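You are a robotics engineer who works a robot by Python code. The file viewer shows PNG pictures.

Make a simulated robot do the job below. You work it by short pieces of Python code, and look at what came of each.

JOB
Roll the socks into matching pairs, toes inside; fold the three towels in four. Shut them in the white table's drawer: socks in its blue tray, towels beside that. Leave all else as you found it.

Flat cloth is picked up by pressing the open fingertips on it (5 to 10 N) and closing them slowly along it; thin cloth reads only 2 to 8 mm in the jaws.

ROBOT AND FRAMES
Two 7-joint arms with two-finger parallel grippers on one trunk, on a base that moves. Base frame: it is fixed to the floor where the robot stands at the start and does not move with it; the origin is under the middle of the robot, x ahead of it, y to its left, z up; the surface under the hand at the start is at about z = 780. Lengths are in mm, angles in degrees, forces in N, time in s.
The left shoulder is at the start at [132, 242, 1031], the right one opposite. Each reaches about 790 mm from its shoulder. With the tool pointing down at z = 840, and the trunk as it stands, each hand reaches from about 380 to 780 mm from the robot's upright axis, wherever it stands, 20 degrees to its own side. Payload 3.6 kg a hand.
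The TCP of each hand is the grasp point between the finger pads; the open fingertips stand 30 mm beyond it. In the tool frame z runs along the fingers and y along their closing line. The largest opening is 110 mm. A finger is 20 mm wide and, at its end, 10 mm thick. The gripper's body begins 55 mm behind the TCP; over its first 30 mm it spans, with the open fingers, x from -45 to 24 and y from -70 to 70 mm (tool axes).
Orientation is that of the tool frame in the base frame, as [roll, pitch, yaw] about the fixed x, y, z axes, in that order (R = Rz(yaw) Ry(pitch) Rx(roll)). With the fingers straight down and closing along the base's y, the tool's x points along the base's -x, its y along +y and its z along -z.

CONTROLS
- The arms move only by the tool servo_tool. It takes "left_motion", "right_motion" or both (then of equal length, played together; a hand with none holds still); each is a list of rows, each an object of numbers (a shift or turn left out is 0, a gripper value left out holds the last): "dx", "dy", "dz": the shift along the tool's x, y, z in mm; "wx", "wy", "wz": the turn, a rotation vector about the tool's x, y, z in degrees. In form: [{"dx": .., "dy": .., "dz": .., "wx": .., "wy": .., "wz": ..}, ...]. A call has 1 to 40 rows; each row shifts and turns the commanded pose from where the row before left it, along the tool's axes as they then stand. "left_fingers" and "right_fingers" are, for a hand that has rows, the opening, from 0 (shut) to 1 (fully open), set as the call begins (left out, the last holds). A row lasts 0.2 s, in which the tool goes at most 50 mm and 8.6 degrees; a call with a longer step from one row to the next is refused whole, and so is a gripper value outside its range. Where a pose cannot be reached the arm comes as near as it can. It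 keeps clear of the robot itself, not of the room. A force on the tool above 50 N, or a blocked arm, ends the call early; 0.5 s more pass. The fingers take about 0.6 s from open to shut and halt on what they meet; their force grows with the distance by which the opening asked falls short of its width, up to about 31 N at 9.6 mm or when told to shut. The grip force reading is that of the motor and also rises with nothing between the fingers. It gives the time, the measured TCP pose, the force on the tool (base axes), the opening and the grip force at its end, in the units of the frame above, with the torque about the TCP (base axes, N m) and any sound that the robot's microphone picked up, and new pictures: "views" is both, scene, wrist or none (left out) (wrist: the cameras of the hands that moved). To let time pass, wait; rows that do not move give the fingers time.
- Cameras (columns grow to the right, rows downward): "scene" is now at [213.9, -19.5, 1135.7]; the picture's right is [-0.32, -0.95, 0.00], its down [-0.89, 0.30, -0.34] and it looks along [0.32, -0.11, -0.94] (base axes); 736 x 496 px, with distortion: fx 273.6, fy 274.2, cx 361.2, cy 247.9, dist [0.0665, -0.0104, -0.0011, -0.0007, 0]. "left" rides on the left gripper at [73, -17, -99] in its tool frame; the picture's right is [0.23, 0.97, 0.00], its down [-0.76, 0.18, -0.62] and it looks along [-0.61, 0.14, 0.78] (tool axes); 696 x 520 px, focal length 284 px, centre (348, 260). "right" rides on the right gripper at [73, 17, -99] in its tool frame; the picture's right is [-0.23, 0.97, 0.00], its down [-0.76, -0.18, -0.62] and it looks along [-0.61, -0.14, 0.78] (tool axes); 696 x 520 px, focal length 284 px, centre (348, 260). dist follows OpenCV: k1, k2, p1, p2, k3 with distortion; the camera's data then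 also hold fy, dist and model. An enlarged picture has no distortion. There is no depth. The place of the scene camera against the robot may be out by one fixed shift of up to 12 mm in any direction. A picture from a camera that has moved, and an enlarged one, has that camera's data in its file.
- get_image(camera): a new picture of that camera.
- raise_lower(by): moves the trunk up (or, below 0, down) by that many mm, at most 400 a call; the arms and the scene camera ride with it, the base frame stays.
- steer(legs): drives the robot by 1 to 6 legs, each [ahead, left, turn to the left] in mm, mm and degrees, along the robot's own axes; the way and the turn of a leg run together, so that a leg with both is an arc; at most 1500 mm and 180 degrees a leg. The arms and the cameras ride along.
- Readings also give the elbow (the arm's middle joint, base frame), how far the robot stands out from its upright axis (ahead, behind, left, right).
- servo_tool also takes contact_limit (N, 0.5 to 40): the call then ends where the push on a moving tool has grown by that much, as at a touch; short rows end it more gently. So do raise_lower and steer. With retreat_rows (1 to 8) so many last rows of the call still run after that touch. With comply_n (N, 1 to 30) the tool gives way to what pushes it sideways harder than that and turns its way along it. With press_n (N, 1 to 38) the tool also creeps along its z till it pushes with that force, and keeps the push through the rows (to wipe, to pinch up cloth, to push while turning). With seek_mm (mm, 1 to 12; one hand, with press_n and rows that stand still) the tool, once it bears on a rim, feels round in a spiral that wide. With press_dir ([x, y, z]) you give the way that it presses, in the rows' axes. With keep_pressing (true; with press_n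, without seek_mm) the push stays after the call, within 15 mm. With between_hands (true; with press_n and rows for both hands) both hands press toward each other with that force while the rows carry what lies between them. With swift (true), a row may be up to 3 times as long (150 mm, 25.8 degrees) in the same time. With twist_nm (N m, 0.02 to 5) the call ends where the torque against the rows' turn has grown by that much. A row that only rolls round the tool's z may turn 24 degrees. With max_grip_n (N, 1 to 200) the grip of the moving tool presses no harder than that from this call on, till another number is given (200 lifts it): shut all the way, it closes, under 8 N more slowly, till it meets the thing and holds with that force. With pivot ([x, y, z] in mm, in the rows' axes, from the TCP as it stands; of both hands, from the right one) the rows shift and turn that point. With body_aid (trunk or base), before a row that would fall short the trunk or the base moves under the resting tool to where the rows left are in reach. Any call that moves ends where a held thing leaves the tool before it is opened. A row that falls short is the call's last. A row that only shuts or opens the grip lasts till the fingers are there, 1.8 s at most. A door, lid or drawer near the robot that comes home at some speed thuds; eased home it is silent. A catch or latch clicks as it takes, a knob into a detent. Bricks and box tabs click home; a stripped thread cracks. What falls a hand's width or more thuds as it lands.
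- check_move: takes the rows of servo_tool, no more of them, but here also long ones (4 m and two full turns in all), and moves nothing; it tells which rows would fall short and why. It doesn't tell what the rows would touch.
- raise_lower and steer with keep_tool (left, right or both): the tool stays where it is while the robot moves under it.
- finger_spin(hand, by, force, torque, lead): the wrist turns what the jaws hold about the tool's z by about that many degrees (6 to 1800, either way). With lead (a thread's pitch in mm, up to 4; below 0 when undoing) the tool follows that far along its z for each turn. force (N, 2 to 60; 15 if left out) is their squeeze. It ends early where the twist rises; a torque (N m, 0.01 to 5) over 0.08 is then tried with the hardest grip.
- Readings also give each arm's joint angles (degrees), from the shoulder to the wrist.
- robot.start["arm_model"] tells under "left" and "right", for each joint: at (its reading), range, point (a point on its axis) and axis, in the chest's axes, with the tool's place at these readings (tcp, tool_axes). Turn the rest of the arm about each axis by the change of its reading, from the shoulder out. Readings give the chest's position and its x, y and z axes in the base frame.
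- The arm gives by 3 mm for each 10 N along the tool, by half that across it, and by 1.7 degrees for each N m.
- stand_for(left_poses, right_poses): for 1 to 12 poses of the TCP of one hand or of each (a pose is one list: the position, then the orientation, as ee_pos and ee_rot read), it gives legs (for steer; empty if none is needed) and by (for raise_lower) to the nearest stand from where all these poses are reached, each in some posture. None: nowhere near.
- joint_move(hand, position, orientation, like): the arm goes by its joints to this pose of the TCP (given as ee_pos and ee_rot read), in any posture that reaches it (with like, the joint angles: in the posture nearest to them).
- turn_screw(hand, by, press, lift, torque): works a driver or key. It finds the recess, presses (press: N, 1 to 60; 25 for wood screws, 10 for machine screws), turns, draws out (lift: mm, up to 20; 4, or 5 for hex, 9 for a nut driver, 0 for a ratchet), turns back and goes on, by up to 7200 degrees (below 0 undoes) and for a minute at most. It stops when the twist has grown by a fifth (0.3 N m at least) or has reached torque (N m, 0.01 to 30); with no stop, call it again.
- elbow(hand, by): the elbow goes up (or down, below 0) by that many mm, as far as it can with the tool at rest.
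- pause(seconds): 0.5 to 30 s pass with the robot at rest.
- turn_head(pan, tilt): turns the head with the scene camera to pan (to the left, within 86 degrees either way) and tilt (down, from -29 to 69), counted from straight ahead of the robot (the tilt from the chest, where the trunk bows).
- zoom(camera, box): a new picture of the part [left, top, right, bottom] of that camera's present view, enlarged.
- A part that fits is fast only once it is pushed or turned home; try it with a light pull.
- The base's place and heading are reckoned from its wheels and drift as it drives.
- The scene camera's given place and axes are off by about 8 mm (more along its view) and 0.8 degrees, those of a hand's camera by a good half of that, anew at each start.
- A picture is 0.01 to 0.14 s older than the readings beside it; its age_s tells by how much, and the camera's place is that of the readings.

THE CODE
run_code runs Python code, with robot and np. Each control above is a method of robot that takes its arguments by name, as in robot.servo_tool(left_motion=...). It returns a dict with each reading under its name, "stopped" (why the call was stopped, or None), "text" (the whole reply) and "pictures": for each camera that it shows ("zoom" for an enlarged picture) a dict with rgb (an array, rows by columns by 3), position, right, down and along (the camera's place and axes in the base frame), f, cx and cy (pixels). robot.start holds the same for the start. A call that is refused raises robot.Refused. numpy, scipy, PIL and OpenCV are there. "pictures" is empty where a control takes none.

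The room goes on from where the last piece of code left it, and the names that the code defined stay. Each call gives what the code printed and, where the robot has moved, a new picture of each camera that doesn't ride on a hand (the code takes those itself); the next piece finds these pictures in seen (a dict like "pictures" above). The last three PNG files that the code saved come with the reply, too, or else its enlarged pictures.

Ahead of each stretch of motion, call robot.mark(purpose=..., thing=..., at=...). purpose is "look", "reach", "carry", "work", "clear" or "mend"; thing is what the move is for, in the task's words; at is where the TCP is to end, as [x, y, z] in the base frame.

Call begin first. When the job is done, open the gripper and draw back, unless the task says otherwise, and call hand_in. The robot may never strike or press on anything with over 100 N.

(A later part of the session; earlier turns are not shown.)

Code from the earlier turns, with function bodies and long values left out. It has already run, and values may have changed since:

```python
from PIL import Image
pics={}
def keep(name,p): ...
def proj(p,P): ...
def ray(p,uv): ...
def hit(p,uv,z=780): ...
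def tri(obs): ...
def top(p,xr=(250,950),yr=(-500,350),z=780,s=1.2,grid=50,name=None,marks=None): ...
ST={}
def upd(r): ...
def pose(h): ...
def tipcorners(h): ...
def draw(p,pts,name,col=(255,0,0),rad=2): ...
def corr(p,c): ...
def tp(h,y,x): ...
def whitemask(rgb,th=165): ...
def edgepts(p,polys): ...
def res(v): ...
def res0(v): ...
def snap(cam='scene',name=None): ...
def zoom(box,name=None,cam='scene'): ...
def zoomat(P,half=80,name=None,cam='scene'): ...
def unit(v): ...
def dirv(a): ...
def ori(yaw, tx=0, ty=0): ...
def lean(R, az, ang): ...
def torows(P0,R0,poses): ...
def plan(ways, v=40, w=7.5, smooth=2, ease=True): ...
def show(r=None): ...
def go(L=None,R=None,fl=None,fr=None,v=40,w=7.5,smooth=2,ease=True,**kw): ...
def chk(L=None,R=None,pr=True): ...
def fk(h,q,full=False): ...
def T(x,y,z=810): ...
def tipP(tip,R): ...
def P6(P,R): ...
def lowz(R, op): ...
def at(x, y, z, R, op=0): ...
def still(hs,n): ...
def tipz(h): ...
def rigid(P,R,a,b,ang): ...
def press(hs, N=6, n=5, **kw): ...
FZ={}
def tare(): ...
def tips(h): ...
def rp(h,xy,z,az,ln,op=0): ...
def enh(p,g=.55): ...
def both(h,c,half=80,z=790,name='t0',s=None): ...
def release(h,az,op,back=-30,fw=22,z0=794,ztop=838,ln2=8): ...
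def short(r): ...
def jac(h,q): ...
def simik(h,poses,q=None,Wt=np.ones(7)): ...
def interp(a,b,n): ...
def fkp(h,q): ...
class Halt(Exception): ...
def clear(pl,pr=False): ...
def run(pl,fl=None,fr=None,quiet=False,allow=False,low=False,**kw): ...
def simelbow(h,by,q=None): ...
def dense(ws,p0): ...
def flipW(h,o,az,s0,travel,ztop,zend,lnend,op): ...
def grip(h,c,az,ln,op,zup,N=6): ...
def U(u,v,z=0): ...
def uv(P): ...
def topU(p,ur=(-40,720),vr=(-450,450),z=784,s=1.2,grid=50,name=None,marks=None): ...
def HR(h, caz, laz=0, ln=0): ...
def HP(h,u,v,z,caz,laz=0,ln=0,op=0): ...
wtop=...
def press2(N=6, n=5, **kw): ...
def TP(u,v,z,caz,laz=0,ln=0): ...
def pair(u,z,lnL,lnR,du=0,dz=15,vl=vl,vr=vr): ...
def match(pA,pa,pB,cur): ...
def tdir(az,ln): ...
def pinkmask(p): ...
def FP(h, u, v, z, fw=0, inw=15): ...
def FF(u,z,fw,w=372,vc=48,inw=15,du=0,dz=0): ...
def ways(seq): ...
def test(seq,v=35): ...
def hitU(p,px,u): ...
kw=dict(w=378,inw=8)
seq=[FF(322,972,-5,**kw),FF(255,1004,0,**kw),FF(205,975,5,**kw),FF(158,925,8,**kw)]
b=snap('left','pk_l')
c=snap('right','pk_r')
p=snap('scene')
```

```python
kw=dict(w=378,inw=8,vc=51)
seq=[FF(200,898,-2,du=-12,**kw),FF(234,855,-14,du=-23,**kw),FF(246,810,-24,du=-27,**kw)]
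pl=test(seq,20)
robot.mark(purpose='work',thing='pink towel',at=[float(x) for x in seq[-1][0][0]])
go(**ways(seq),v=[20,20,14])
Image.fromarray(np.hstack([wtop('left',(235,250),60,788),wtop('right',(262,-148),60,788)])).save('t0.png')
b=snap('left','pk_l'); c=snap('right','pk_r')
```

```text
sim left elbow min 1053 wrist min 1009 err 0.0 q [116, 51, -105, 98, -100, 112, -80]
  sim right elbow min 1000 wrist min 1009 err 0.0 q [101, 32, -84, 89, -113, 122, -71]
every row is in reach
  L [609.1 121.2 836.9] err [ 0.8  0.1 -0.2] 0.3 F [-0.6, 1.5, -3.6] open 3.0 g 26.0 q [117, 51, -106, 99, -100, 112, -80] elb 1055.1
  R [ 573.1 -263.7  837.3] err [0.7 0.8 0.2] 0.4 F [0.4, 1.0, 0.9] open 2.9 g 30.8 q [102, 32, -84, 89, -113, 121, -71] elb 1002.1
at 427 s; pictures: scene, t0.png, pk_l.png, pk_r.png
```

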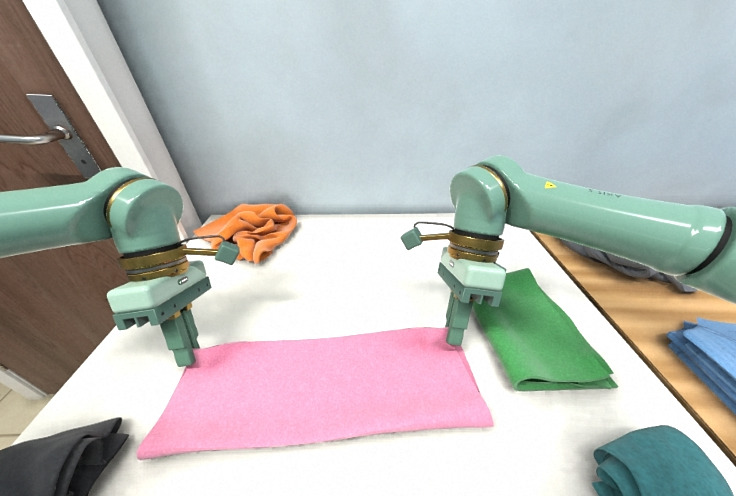

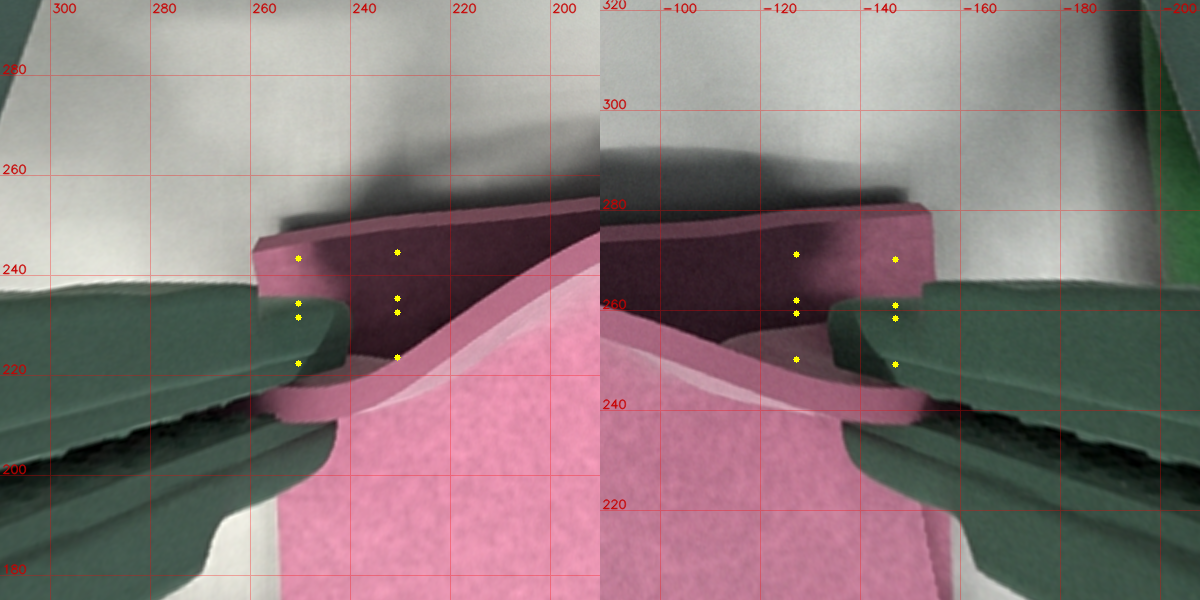

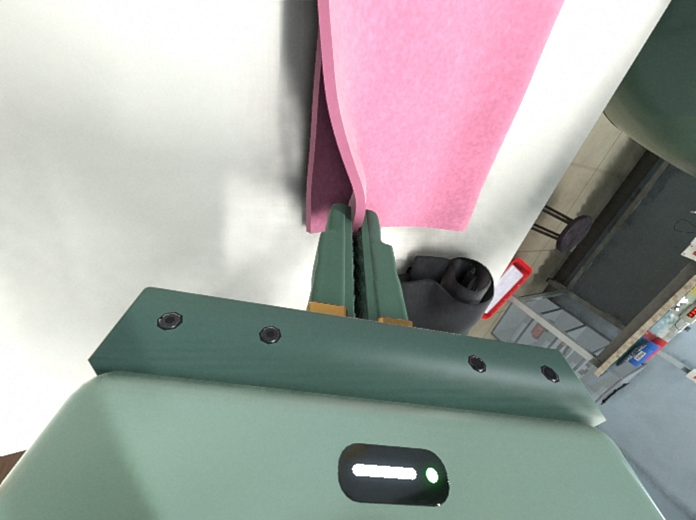

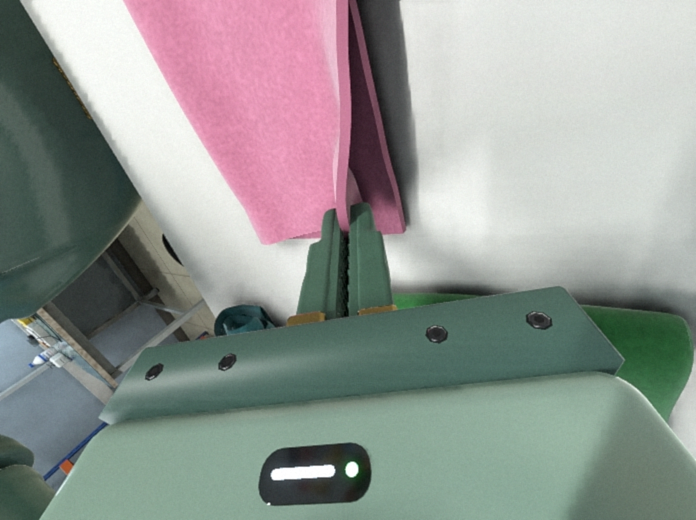

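```python
go(**ways([FF(242.5,802,-26,du=-33,**kw)]),v=8,quiet=True)
robot.mark(purpose='clear',thing='pink towel',at=[float(x) for x in FF(280,870,-8,du=-33,**kw)[0][0]])
run(still(['left','right'],1),fl=18,fr=18,quiet=True)
seq=[FF(256,810,-26,du=-33,**kw),FF(272,826,-22,du=-33,**kw),FF(282,880,-8,du=-33,**kw)]
go(**ways(seq),v=[10,16,28])
p=zoomat(U(205,50,790),260); topU(p,ur=(90,330),vr=(-220,300),z=790,s=2.2,grid=20,name='t0')
Image.fromarray(np.hstack([wtop('left',(205,230),90,790),wtop('right',(232,-128),90,790)])).save('t1.png')
```

```text
L [632.2 117.  910.1] err [-0.8 -0.1  0.7] 0.4 F [-0.8, 1.4, -3.4] open 17.9 g 0.1 q [125, 55, -100, 104, -104, 110, -76] elb 1085.0
  R [ 604.1 -269.7  909.5] err [ 1.1 -0.2  0.1] 0.3 F [0.6, 0.9, 0.9] open 17.8 g 0.1 q [111, 34, -82, 93, -117, 119, -68] elb 1046.0
at 430 s; pictures: scene, t0.png, t1.png
```

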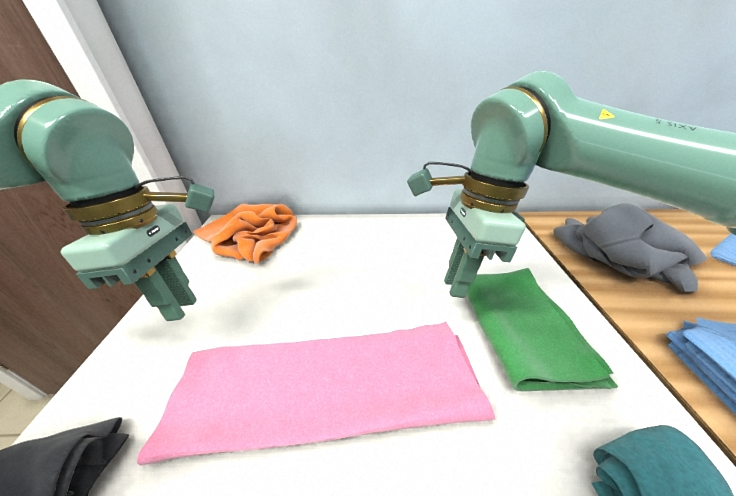

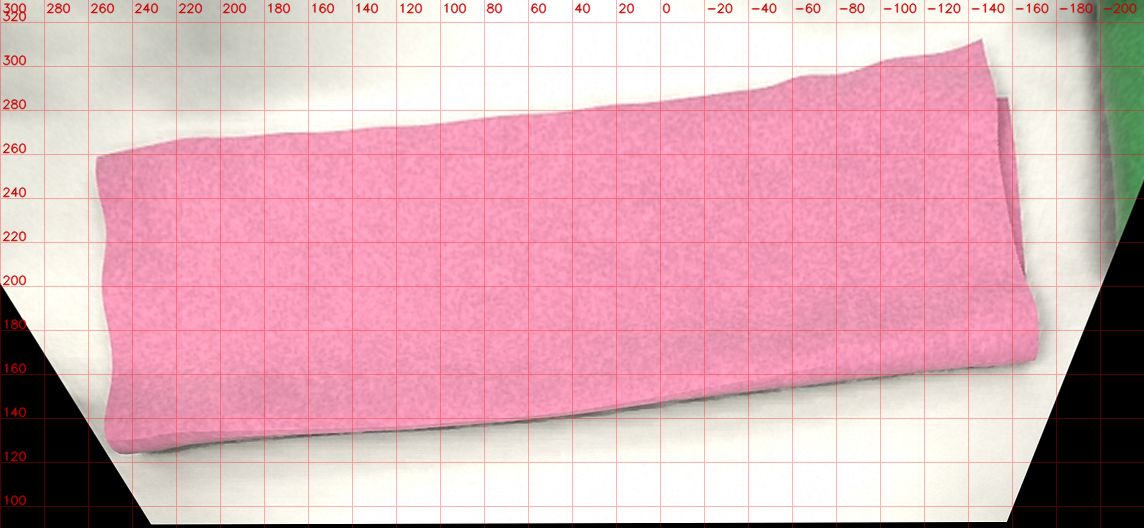

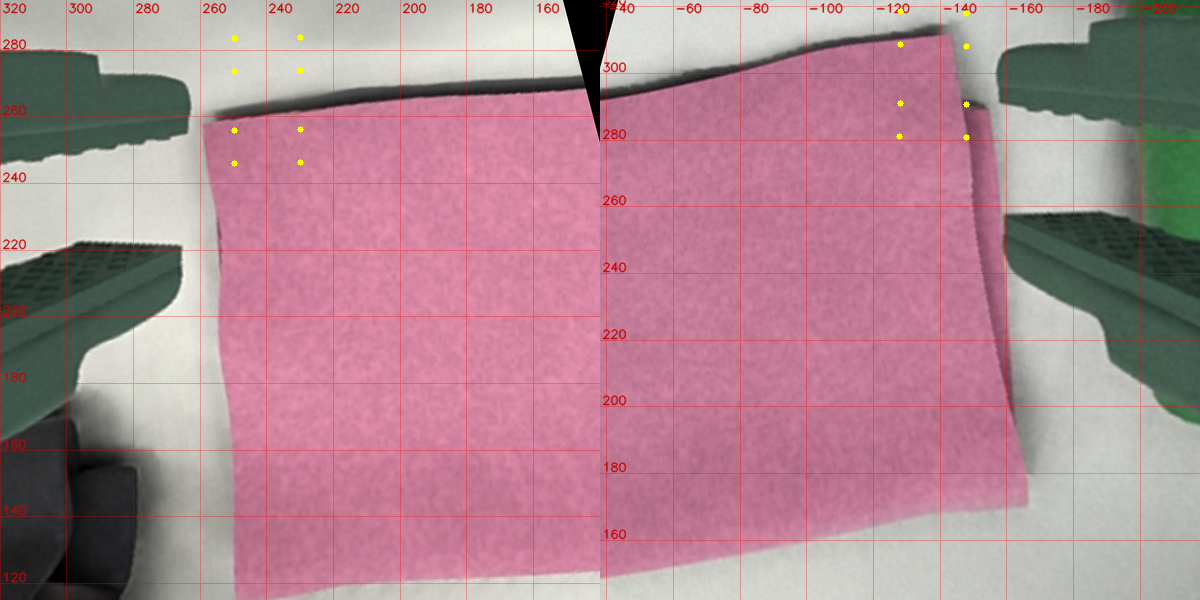

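```python
def VL(u,v,z): return TP(u,v,z,-86,0,0)
def VR(u,v,z): return TP(u,v,z,95,0,0)
tare()
robot.mark(purpose='work',thing='pink towel',at=[float(x) for x in VR(304,-118,783)[0]])
go(L=[VL(286,228,830),VL(287,228,789)],R=[VR(332,-116,830),VR(336,-116,787)],v=[30,16],quiet=True)
press(['left','right'],3,n=3)
zl,zr=tips('left')[2],tips('right')[2]; print(zl,zr)
pl=plan({'left':[VL(265,227,zl)],'right':[VR(304,-119,zr)]},7)
off=np.mean([-np.dot(FZ[h],pose(h)[1].apply([0,0,1])) for h in ('left','right')]); print(off,FZ)
run(plan({'left':[VL(265,227,zl+.7)],'right':[VR(304,-119,zr+.7)]},7))
Image.fromarray(np.hstack([wtop('left',(225,220),60,788),wtop('right',(265,-120),60,788)])).save('t1.png')
p=zoomat(U(205,50,790),260); topU(p,ur=(90,330),vr=(-220,300),z=790,s=2.2,grid=20,name='t0');
```

```text
L [647.6  98.4 812.7] err [ 0.2  0.  -5.6] 0.1 F [-0.6, 1.9, -0.1] open 17.9 g 0.3 q [115, 50, -103, 108, -118, 97, -58] elb 1048.9
  R [ 639.6 -248.6  817.1] err [-0.4  0.2 -0.5] 0.0 F [0.4, 1.0, 1.0] open 17.8 g 0.0 q [104, 26, -88, 89, -129, 110, -67] elb 1008.8
782.7004569245522 787.1000456926014
-1.2530736320570794 {'left': array([-0.8,  1.4, -3.4]), 'right': array([0.6, 0.9, 0.9])}
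  L [626.  101.2 812.5] err [ 0.4  0.3 -0.9] 0.2 F [0.4, 0.5, -2.5] open 18.2 g 0.8 q [115, 52, -103, 114, -119, 97, -55] elb 1048.1
  R [ 608.5 -247.3  817.8] err [ 0.4 -0.4 -0. ] 0.1 F [0.5, 0.7, 1.1] open 17.8 g 0.0 q [103, 29, -88, 98, -130, 110, -62] elb 1007.1
at 435 s; pictures: scene, t1.png, t0.png
```

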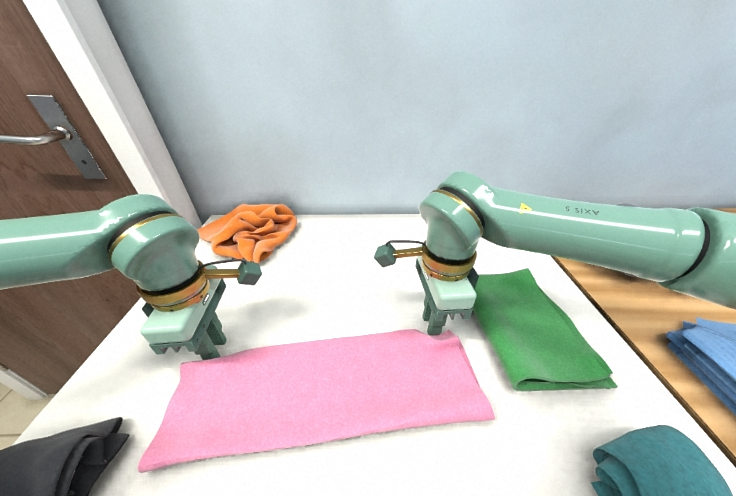

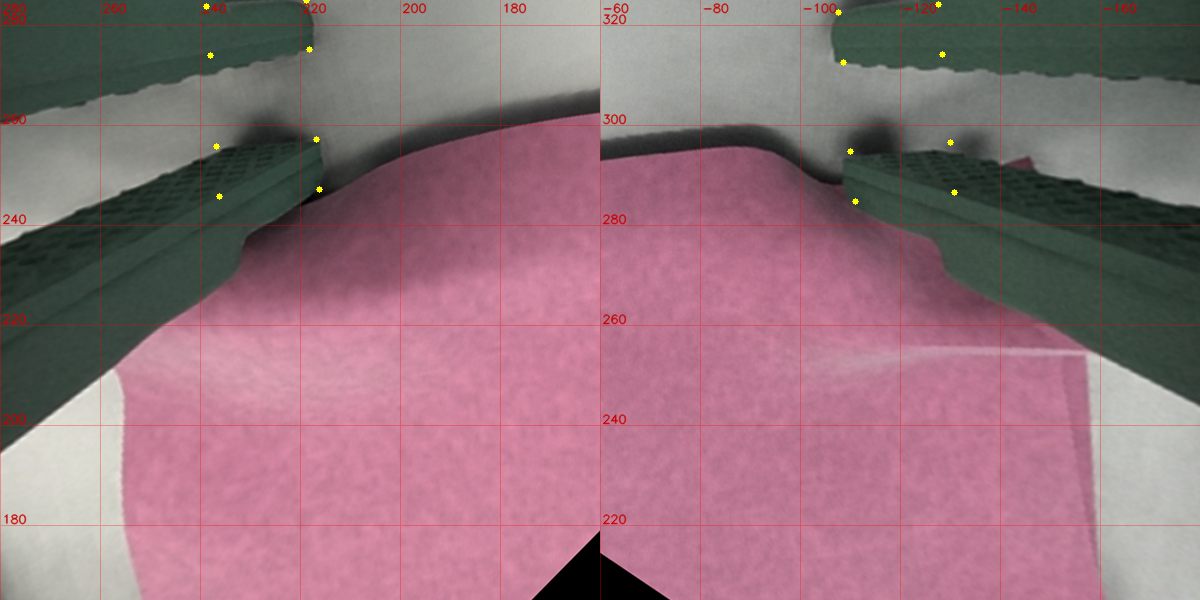

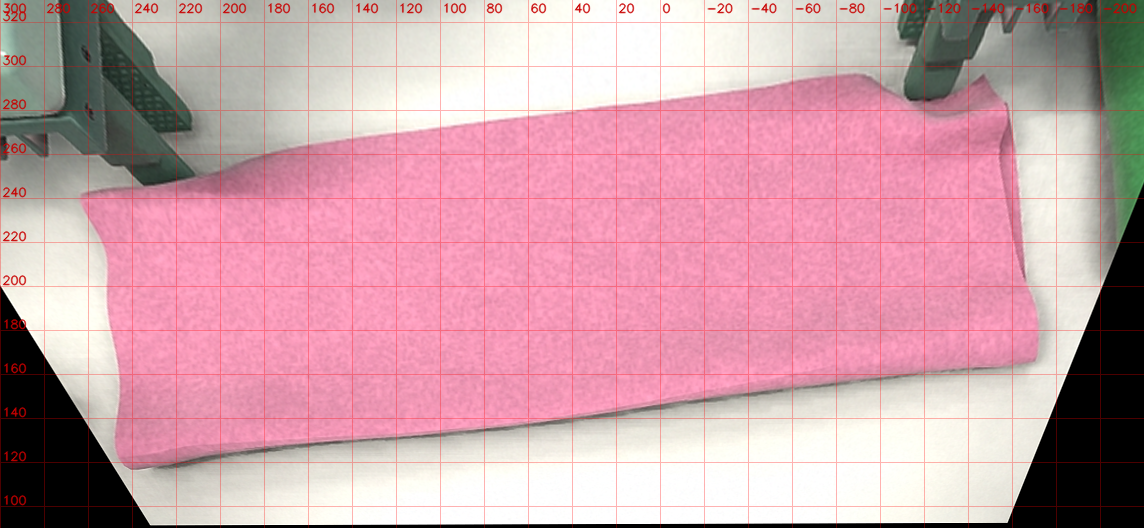

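```python
robot.mark(purpose='clear',thing='pink towel',at=[float(x) for x in TP(215,265,870,3,-87,9)[0]])
go(L=[VL(285,229,800),TP(280,245,850,-60,-87,3),TP(215,265,872,3,-87,9)],R=[VR(322,-118,805),VR(335,-150,860),TP(330,-270,930,75,40,12)],v=[14,26,34],w=8.4,fl=46)
p=zoomat(U(205,50,790),260); topU(p,ur=(90,330),vr=(-220,300),z=790,s=2.2,grid=20,name='t0')
Image.fromarray(wtop('left',(190,230),90,790)).save('t1.png')
```

```text
L [582.8 150.6 901.8] err [-0.1 -0.5  0.2] 0.3 F [-1.0, 1.8, -5.2] open 46.2 g 0.1 q [116, 69, -87, 123, -112, 109, 22] elb 1050.1
  R [ 603.7 -403.9  960.2] err [-0.3 -0.6  0.9] 0.3 F [0.6, 0.9, 1.2] open 17.8 g 0.0 q [116, 54, -79, 101, -122, 115, -65] elb 1064.0
at 438 s; pictures: scene, t0.png, t1.png
```

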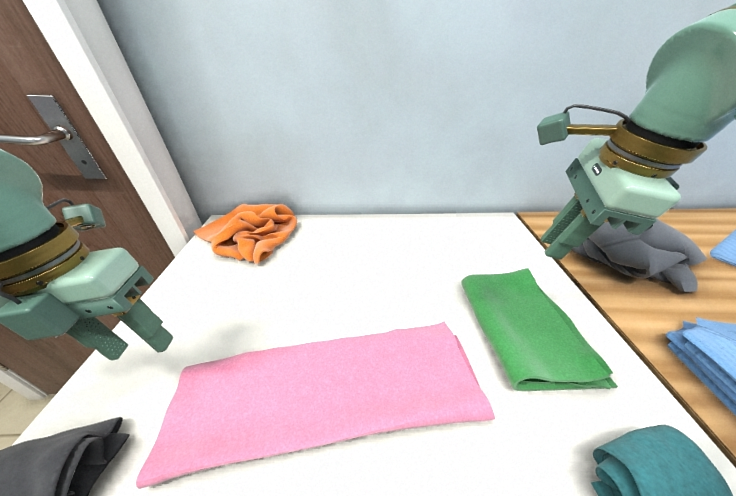

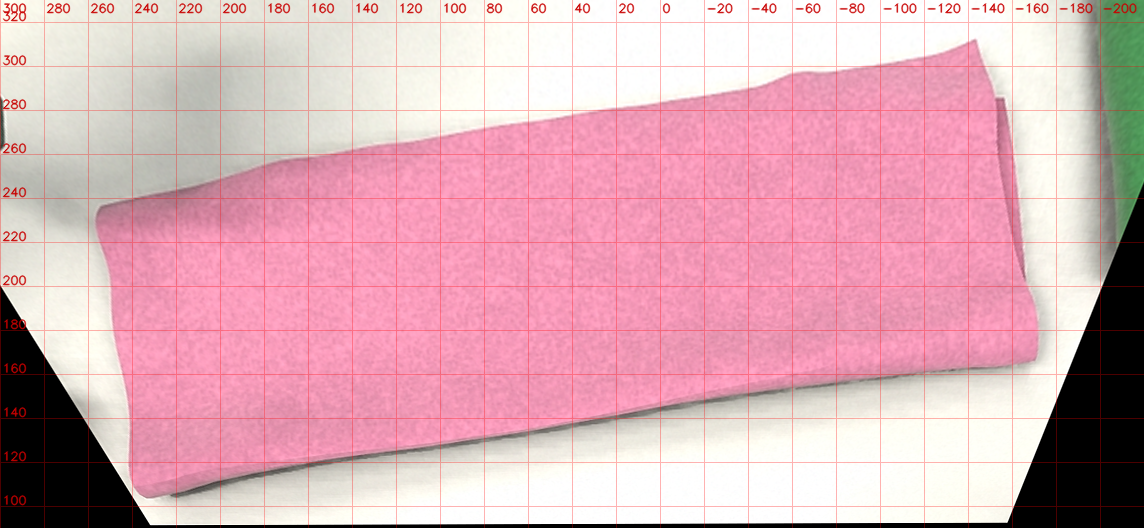

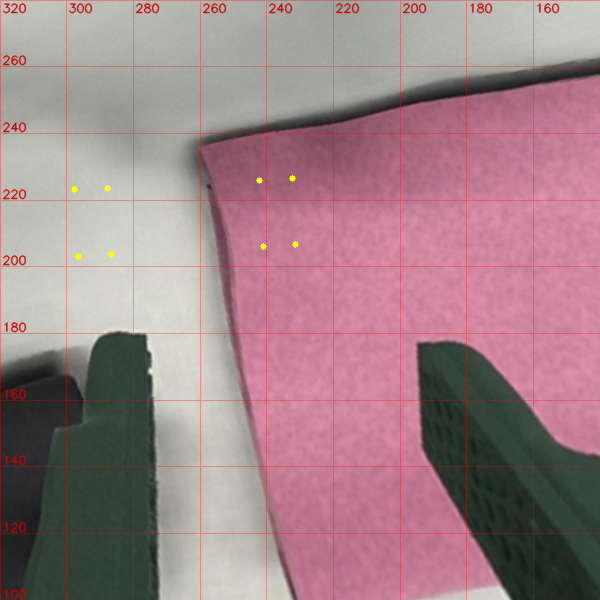

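```python
tare()
c=(174,229.5)
robot.mark(purpose='reach',thing='pink towel',at=[float(x) for x in HP('left',*c,784,11,-79,9,46)[0]])
go(L=[HP('left',c[0]+3,c[1]+2,822,11,-79,9,46),HP('left',*c,789,11,-79,9,46)],fl=46,v=[28,16])
Image.fromarray(wtop('left',(185,232),60,788)).save('t0.png')
```

```text
L [535.9 123.  823.5] err [-0.2  0.2 -0.3] 0.2 F [-1.2, 1.9, -5.0] open 46.2 g 0.1 q [106, 70, -92, 135, -120, 95, 48] elb 1024.0
at 440 s; pictures: scene, t0.png
```

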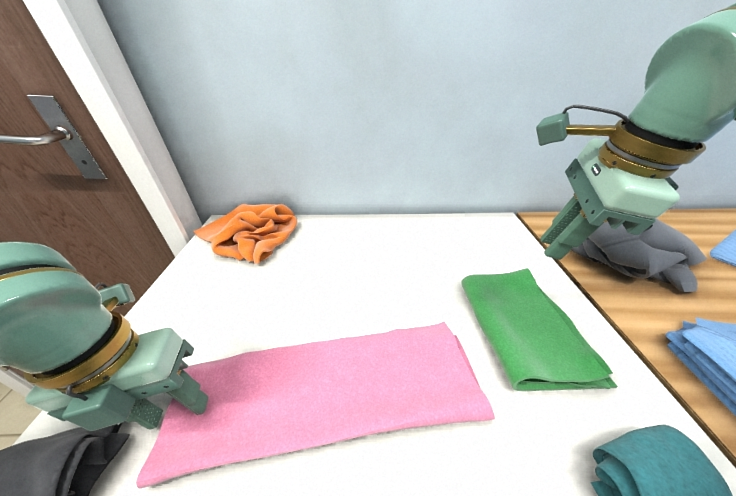

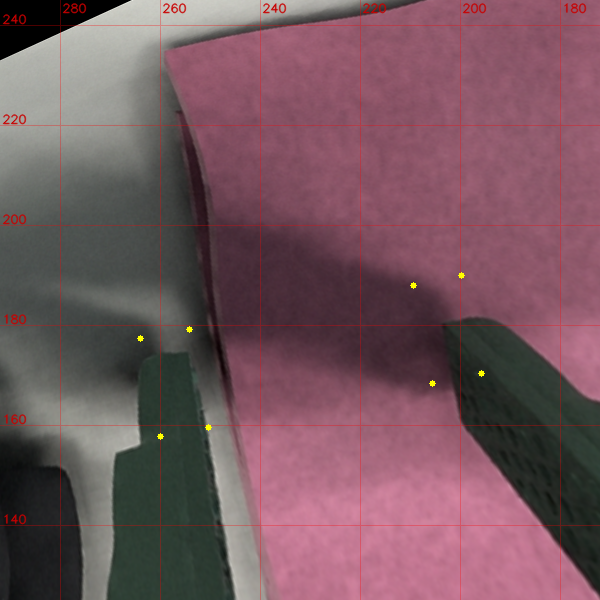

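```python
tare()
press(['left'],7,n=5); press(['left'],7,n=4,fl=0,max_grip_n=25)
b=zoom([230,100,490,294],'zb','left'); a=zoom([110,340,290,462],'za','scene')
```

```text
L [536.  121.7 816.5] err [ 0.1 -1.3 -7. ] 0.3 F [-0.5, 2.8, 5.0] open 46.1 g 0.1 q [105, 69, -92, 135, -121, 94, 49] elb 1021.1
  L [535.3 120.8 816.9] err [-0.7 -0.9  0.4] 0.4 F [-1.0, 0.0, 2.3] open 10.9 g 19.9 q [104, 69, -92, 135, -121, 94, 49] elb 1021.1
at 443 s; pictures: scene, zb.png, za.png
```

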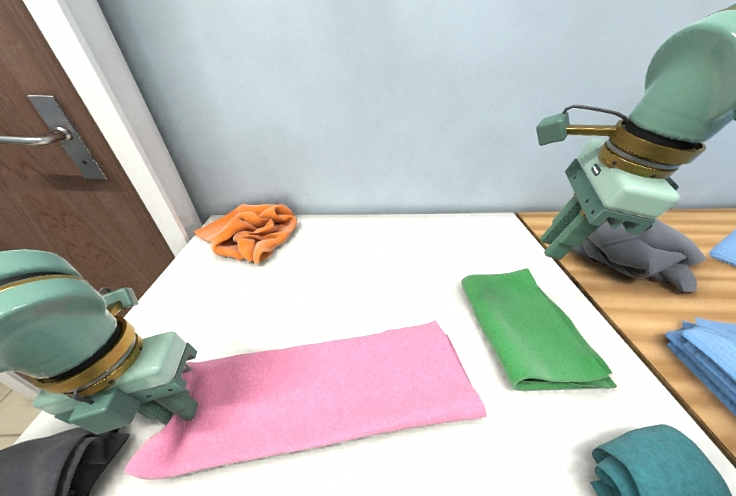

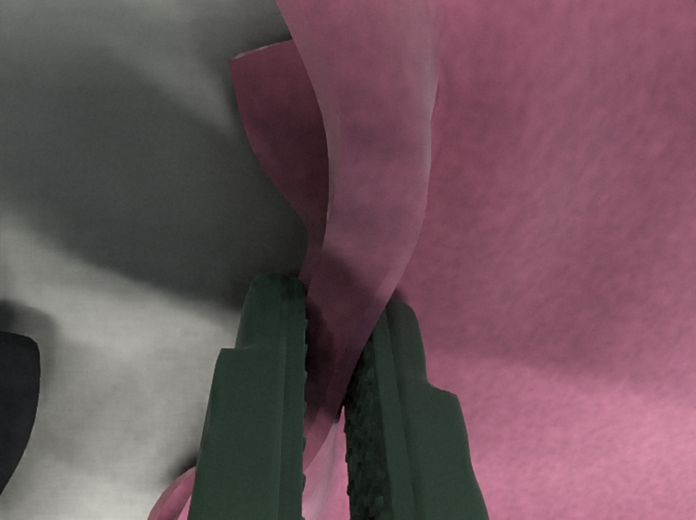

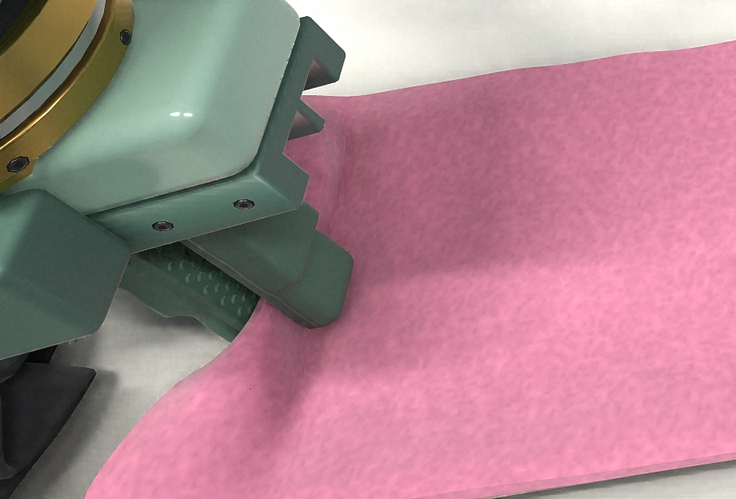

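```python
def LF(u,v,z,ln,az=-83): return TP(u,v,z,az+90,az,ln)
for ve in (-20,0,20):
  for le in (-30,-40):
    W=[LF(178,250,830,14),LF(185,280,885,18),LF(195,200,935,5),LF(208,100+ve/2,915,-12),LF(218,ve+35,855,le+8),LF(222,ve,802,le)]
    pl=plan({'left':W},35); o_=simik('left',pl['left']); r=chk(L=pl['left'],pr=False)
    print(ve,le,np.round(o_[-1][0]).astype(int).tolist(),round(max(x[2] for x in o_),1),round(min(x[1][3][2] for x in o_)),r['text'][:90])
```

```text
-20 -30 [118, -11, -108, 78, -121, 129, 46] 0.0 1025 every row is in reach
-20 -40 [120, -20, -117, 68, -119, 136, 37] 0.0 1026 every row is in reach
0 -30 [118, -7, -108, 83, -122, 129, 47] 0.0 1026 every row is in reach
0 -40 [120, -16, -116, 73, -120, 135, 39] 0.0 1025 every row is in reach
20 -30 [118, -3, -108, 87, -123, 128, 48] 0.0 1025 every row is in reach
20 -40 [120, -12, -115, 78, -121, 135, 41] 0.0 1026 every row is in reach
at 443 s; pictures: scene
```

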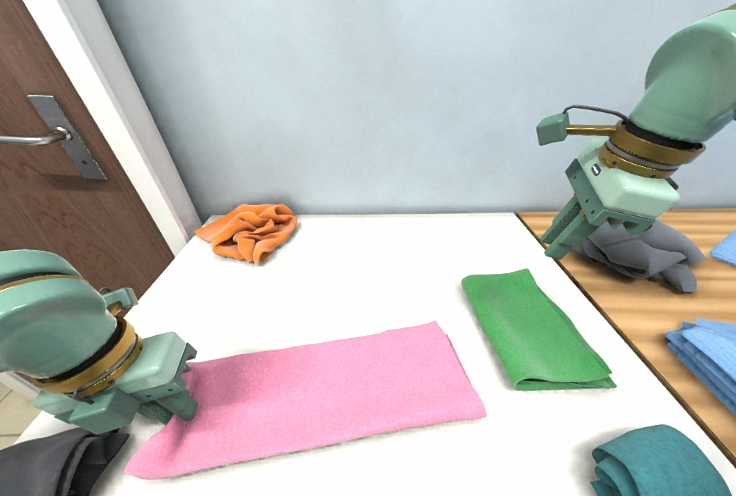

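```python
robot.mark(purpose='work',thing='pink towel',at=[float(x) for x in LF(222,-20,802,-38)[0]])
go(L=[LF(176,236,828,12),LF(186,280,878,18),LF(194,225,935,8),LF(203,150,962,-2)],v=[18,20,24,26])
p=zoomat(U(205,50,790),260); topU(p,ur=(90,330),vr=(-220,300),z=790,s=2.2,grid=20,name='t0');
```

```text
L [553.   33.1 988.8] err [ 1.1 -0.8 -3.2] 0.2 F [-1.6, 1.5, -5.2] open 8.8 g 22.3 q [129, 41, -85, 117, -112, 126, 42] elb 1124.0
at 447 s; pictures: scene, t0.png
```

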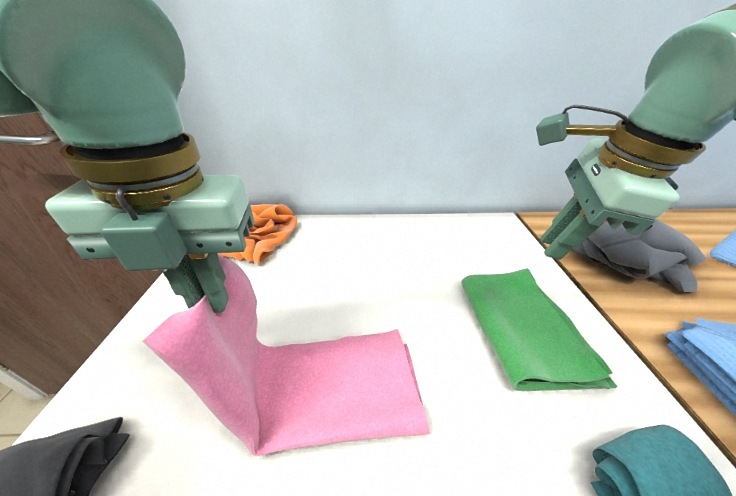

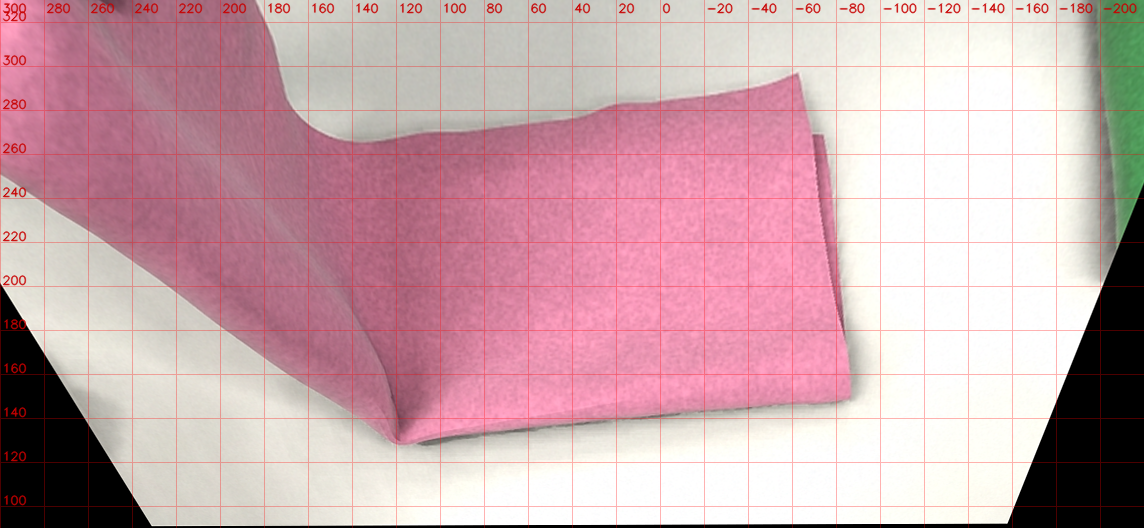

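```python
W=[LF(205,85,950,-12,-84),LF(207,25,914,-22,-85),LF(209,-20,862,-30,-85),LF(210,-37,812,-36,-85)]
pl=plan({'left':W},22); r=chk(L=pl['left'])
if 'every row' in r['text']:
    run(pl)
    p=zoomat(U(205,20,790),180); topU(p,ur=(110,330),vr=(-130,170),z=795,s=3,grid=20,name='t0'); b=snap('left','pk_l')
```

```text
every row is in reach
  L [ 526.  -168.3  835. ] err [-1.3  0.  -1.3] 0.4 F [-2.5, 2.1, -5.7] open 9.0 g 22.9 q [121, -20, -113, 72, -118, 133, 40] elb 1083.1
at 450 s; pictures: scene, t0.png, pk_l.png
```

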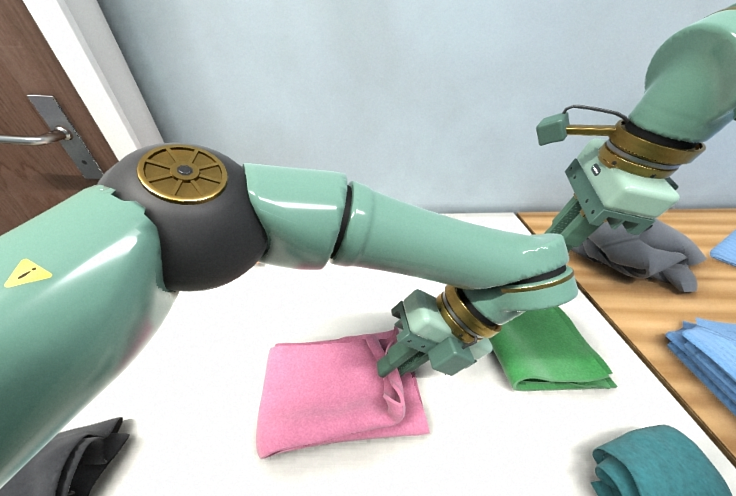

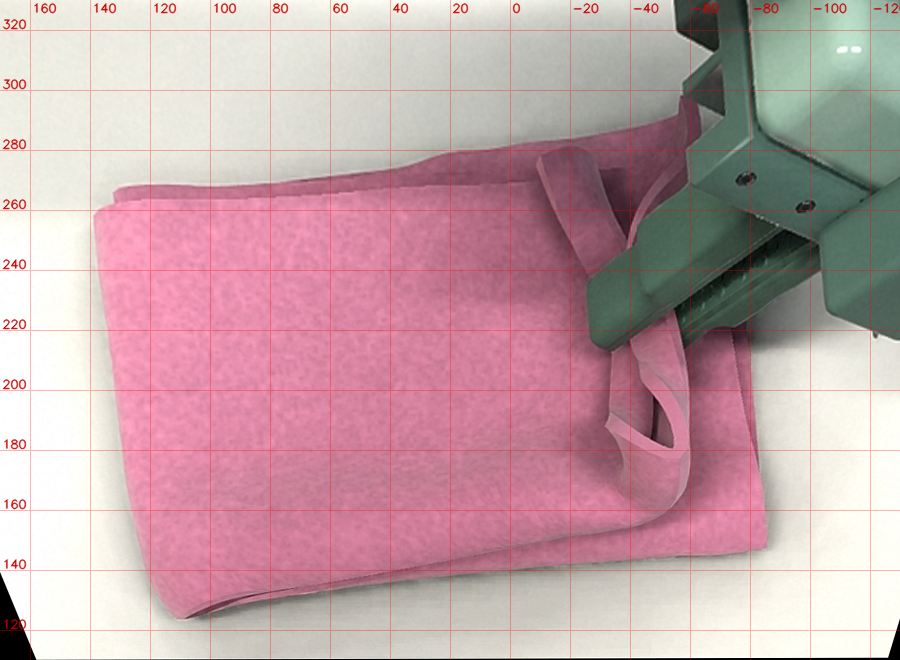

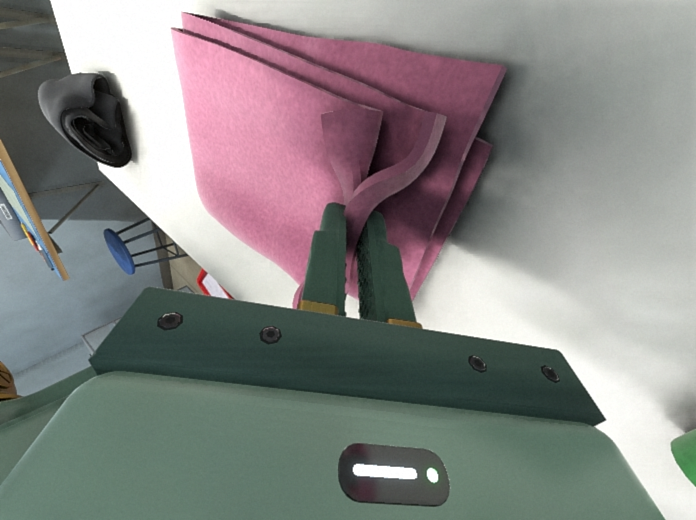

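```python
W=[LF(216,-50,812,-30,-85),LF(218,-70,818,-22,-85),LF(220,-78,850,-14,-85),LF(228,-40,915,0,-85)]
pl=plan({'left':[LF(215,-37,808,-36,-85)]+W},10); r=chk(L=pl['left'])
if 'every row' in r['text']:
    go(L=[LF(215,-37,808,-36,-85)],v=8,quiet=True)
    robot.mark(purpose='clear',thing='pink towel',at=[float(x) for x in W[-1][0]])
    run(still(['left'],1),fl=28,quiet=True)
    go(L=W,v=[9,12,22,30])
    p=zoomat(U(205,20,790),180); topU(p,ur=(110,330),vr=(-130,170),z=795,s=3,grid=20,name='t0'); b=snap('left','pk_l')
```

```text
every row is in reach
  L [ 546.2 -155.7  945.9] err [0.3 0.9 0.9] 0.2 F [-1.8, 1.9, -5.0] open 27.8 g 0.0 q [120, 8, -84, 95, -118, 119, 53] elb 1097.9
at 453 s; pictures: scene, t0.png, pk_l.png
```

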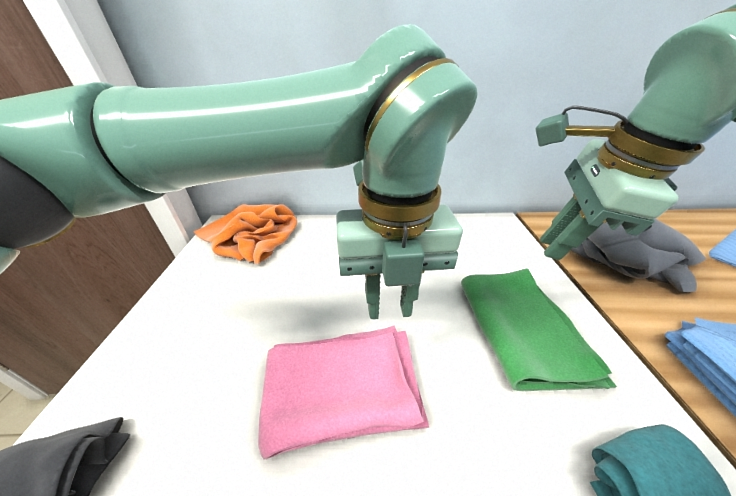

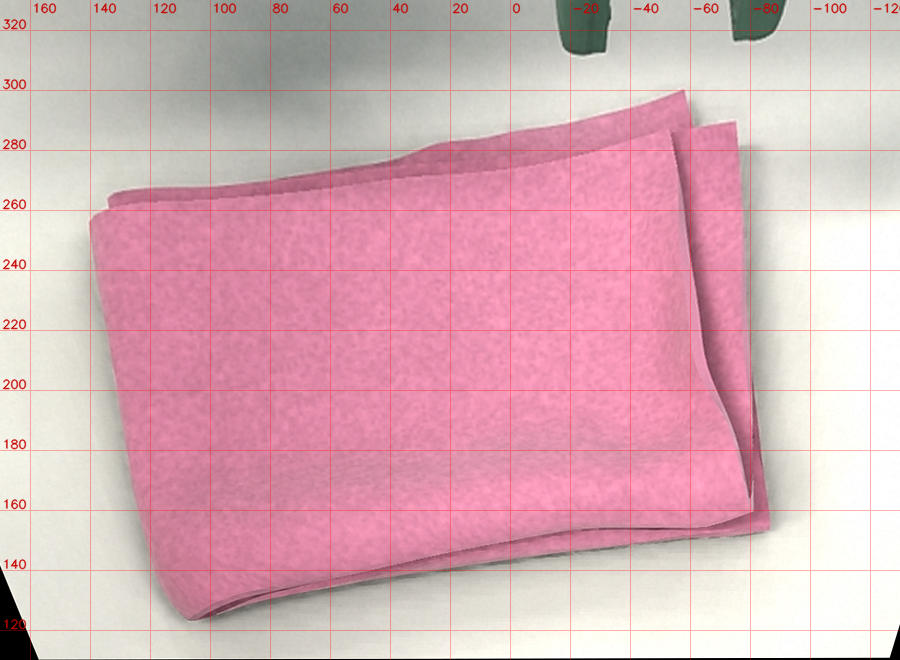

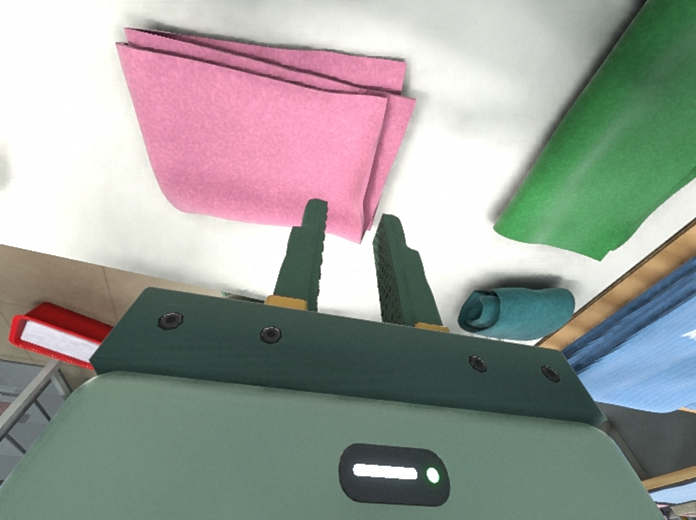

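```python
for n,o in [('orangeC','o1'),('orangeD','o2'),('orangeE','o3')]:
    Image.fromarray(pics[n]['rgb']).save(o+'.png'); print(n,np.round(uv(pics[n]['position'])),pics[n]['f'])
```

```text
orangeC [-1.00e+00 -9.00e+00  1.15e+03] 1640.8
orangeD [ 240.   79. 1296.] 1092.5
orangeE [ 240. -128. 1296.] 1180.0
at 453 s; pictures: o1.png, o2.png, o3.png
```

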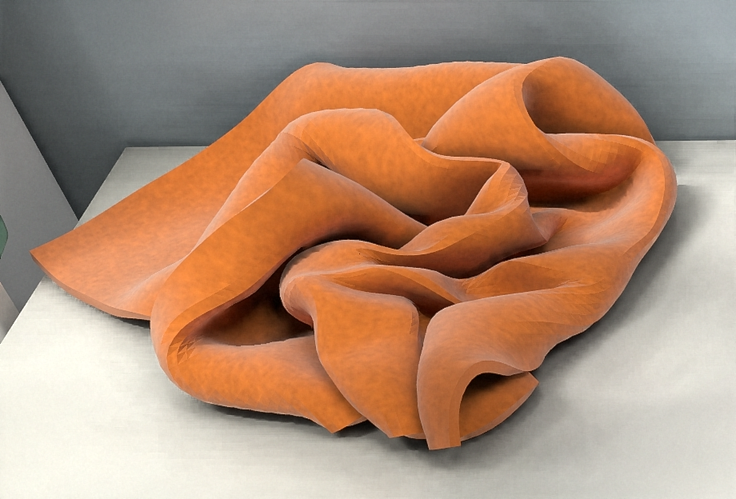

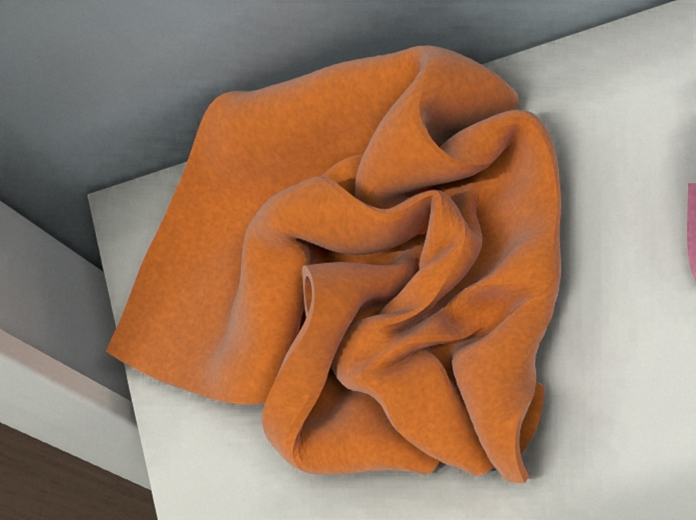

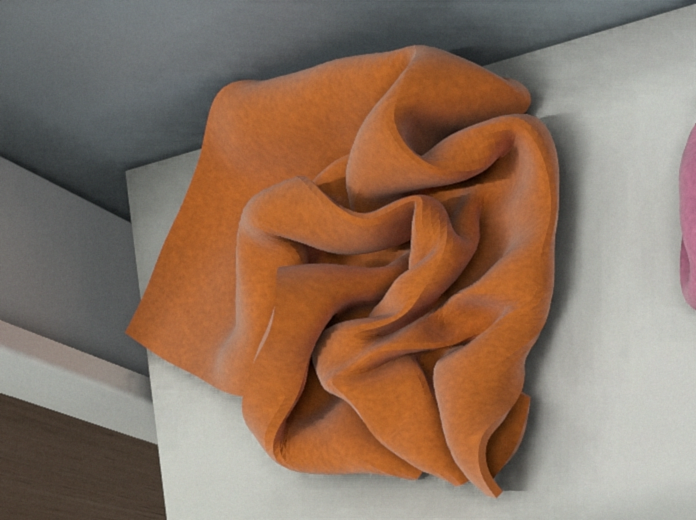

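```python
print({k:v for k,v in ST.items() if 'stand' in k or 'trunk' in k or 'chest' in k or 'robot' in k})
D,E,C=pics['orangeD'],pics['orangeE'],pics['orangeC']
X,e=tri([(D,(108,351)),(E,(126,333)),(C,(30,252))]); print('O1',uv(X),e)
for px in [(140,372),(175,389),(215,401),(255,405)]: print('near',match(D,px,C,[(31,257),(50,279),(80,300),(115,315),(152,322)]),np.round(uv(hit(D,px,784))))
for px in [(125,310),(145,262),(175,195)]: print('far',match(D,px,C,[(30,250),(100,215),(180,170),(235,130),(300,70)]))
print([np.round(uv(hit(D,px,782))) for px in [(88,194),(125,375),(157,518)]])
r=robot.stand_for(left_poses=[list(map(float,np.r_[HP('left',578,392,783,-120,-30,4,46)[0],HP('left',578,392,783,-120,-30,4,46)[1].as_euler('xyz',degrees=True)]))]); print(r['text'])
```

```text
{'trunk travel left (down, up)': [-150.0, 613.0], 'robot x, y, heading': [82.6, -52.0, -9.4], 'stands out': [620.0, 300.0, 310.0, 550.0], 'chest position': [195.4, -69.5, 1037.4], 'chest axes': [[0.9377, -0.1522, -0.3123], [0.1603, 0.9871, 0.0003], [0.3082, -0.0503, 0.95]]}
O1 [600.95642811 423.76452083 777.04349873] [array([ -6. , -11.4]), array([ 5.3, 11.5]), array([1.8, 0.8])]
near (np.float64(0.0), array([573.9, 403.4, 783.1]), np.float64(0.97)) [573. 403. 784.]
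near (np.float64(0.1), array([559. , 386.4, 784. ]), np.float64(1.93)) [559. 386. 784.]
near (np.float64(0.4), array([545.5, 366.1, 785.7]), np.float64(3.03)) [547. 367. 784.]
near (np.float64(8.9), array([533.9, 344.8, 790.7]), np.float64(4.0)) [538. 347. 784.]
far (np.float64(0.2), array([607.1, 403.1, 784.7]), np.float64(0.7))
far (np.float64(0.9), array([628.1, 386.9, 785.1]), np.float64(1.45))
far (np.float64(0.0), array([651.7, 359.1, 792.5]), np.float64(2.63))
[array([676., 411., 782.]), array([575., 412., 782.]), array([498., 412., 782.])]
legs: [[450.0, 525.0, 0.0]]
by: 100.0
at 453 s; pictures: scene
```

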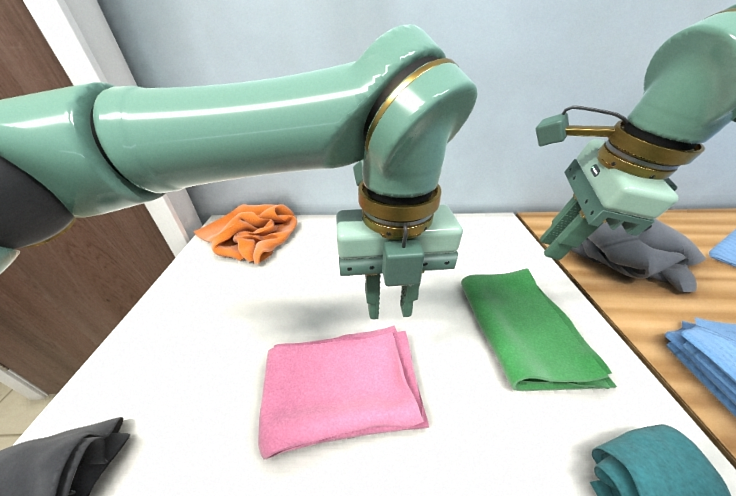

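```python
W=[TP(320,130,935,8,20,14),TP(455,315,895,12,12,32)]
pl=plan({'left':W},40); clear(pl,True); r=chk(L=pl['left'])
robot.mark(purpose='reach',thing='orange towel',at=[float(x) for x in TP(505,325,795,12,12,32)[0]])
run(pl,fl=46)
b=zoom([150,0,560,306],'zb','left'); a=zoomat(U(540,300,800),150,'za')
topU(b,ur=(440,660),vr=(170,450),z=800,s=3,grid=20,name='t0');
```

```text
sim left elbow min 1062 wrist min 1082 err 0.0 q [116, 51, -93, 91, -136, 88, 29]
every row is in reach
  L [812.7 156.8 918.9] err [ 1.2  0.6 -1.5] 0.1 F [-1.6, 0.5, -4.2] open 45.9 g 0.0 q [116, 51, -93, 91, -136, 88, 29] elb 1062.0
at 456 s; pictures: scene, zb.png, za.png, t0.png
```

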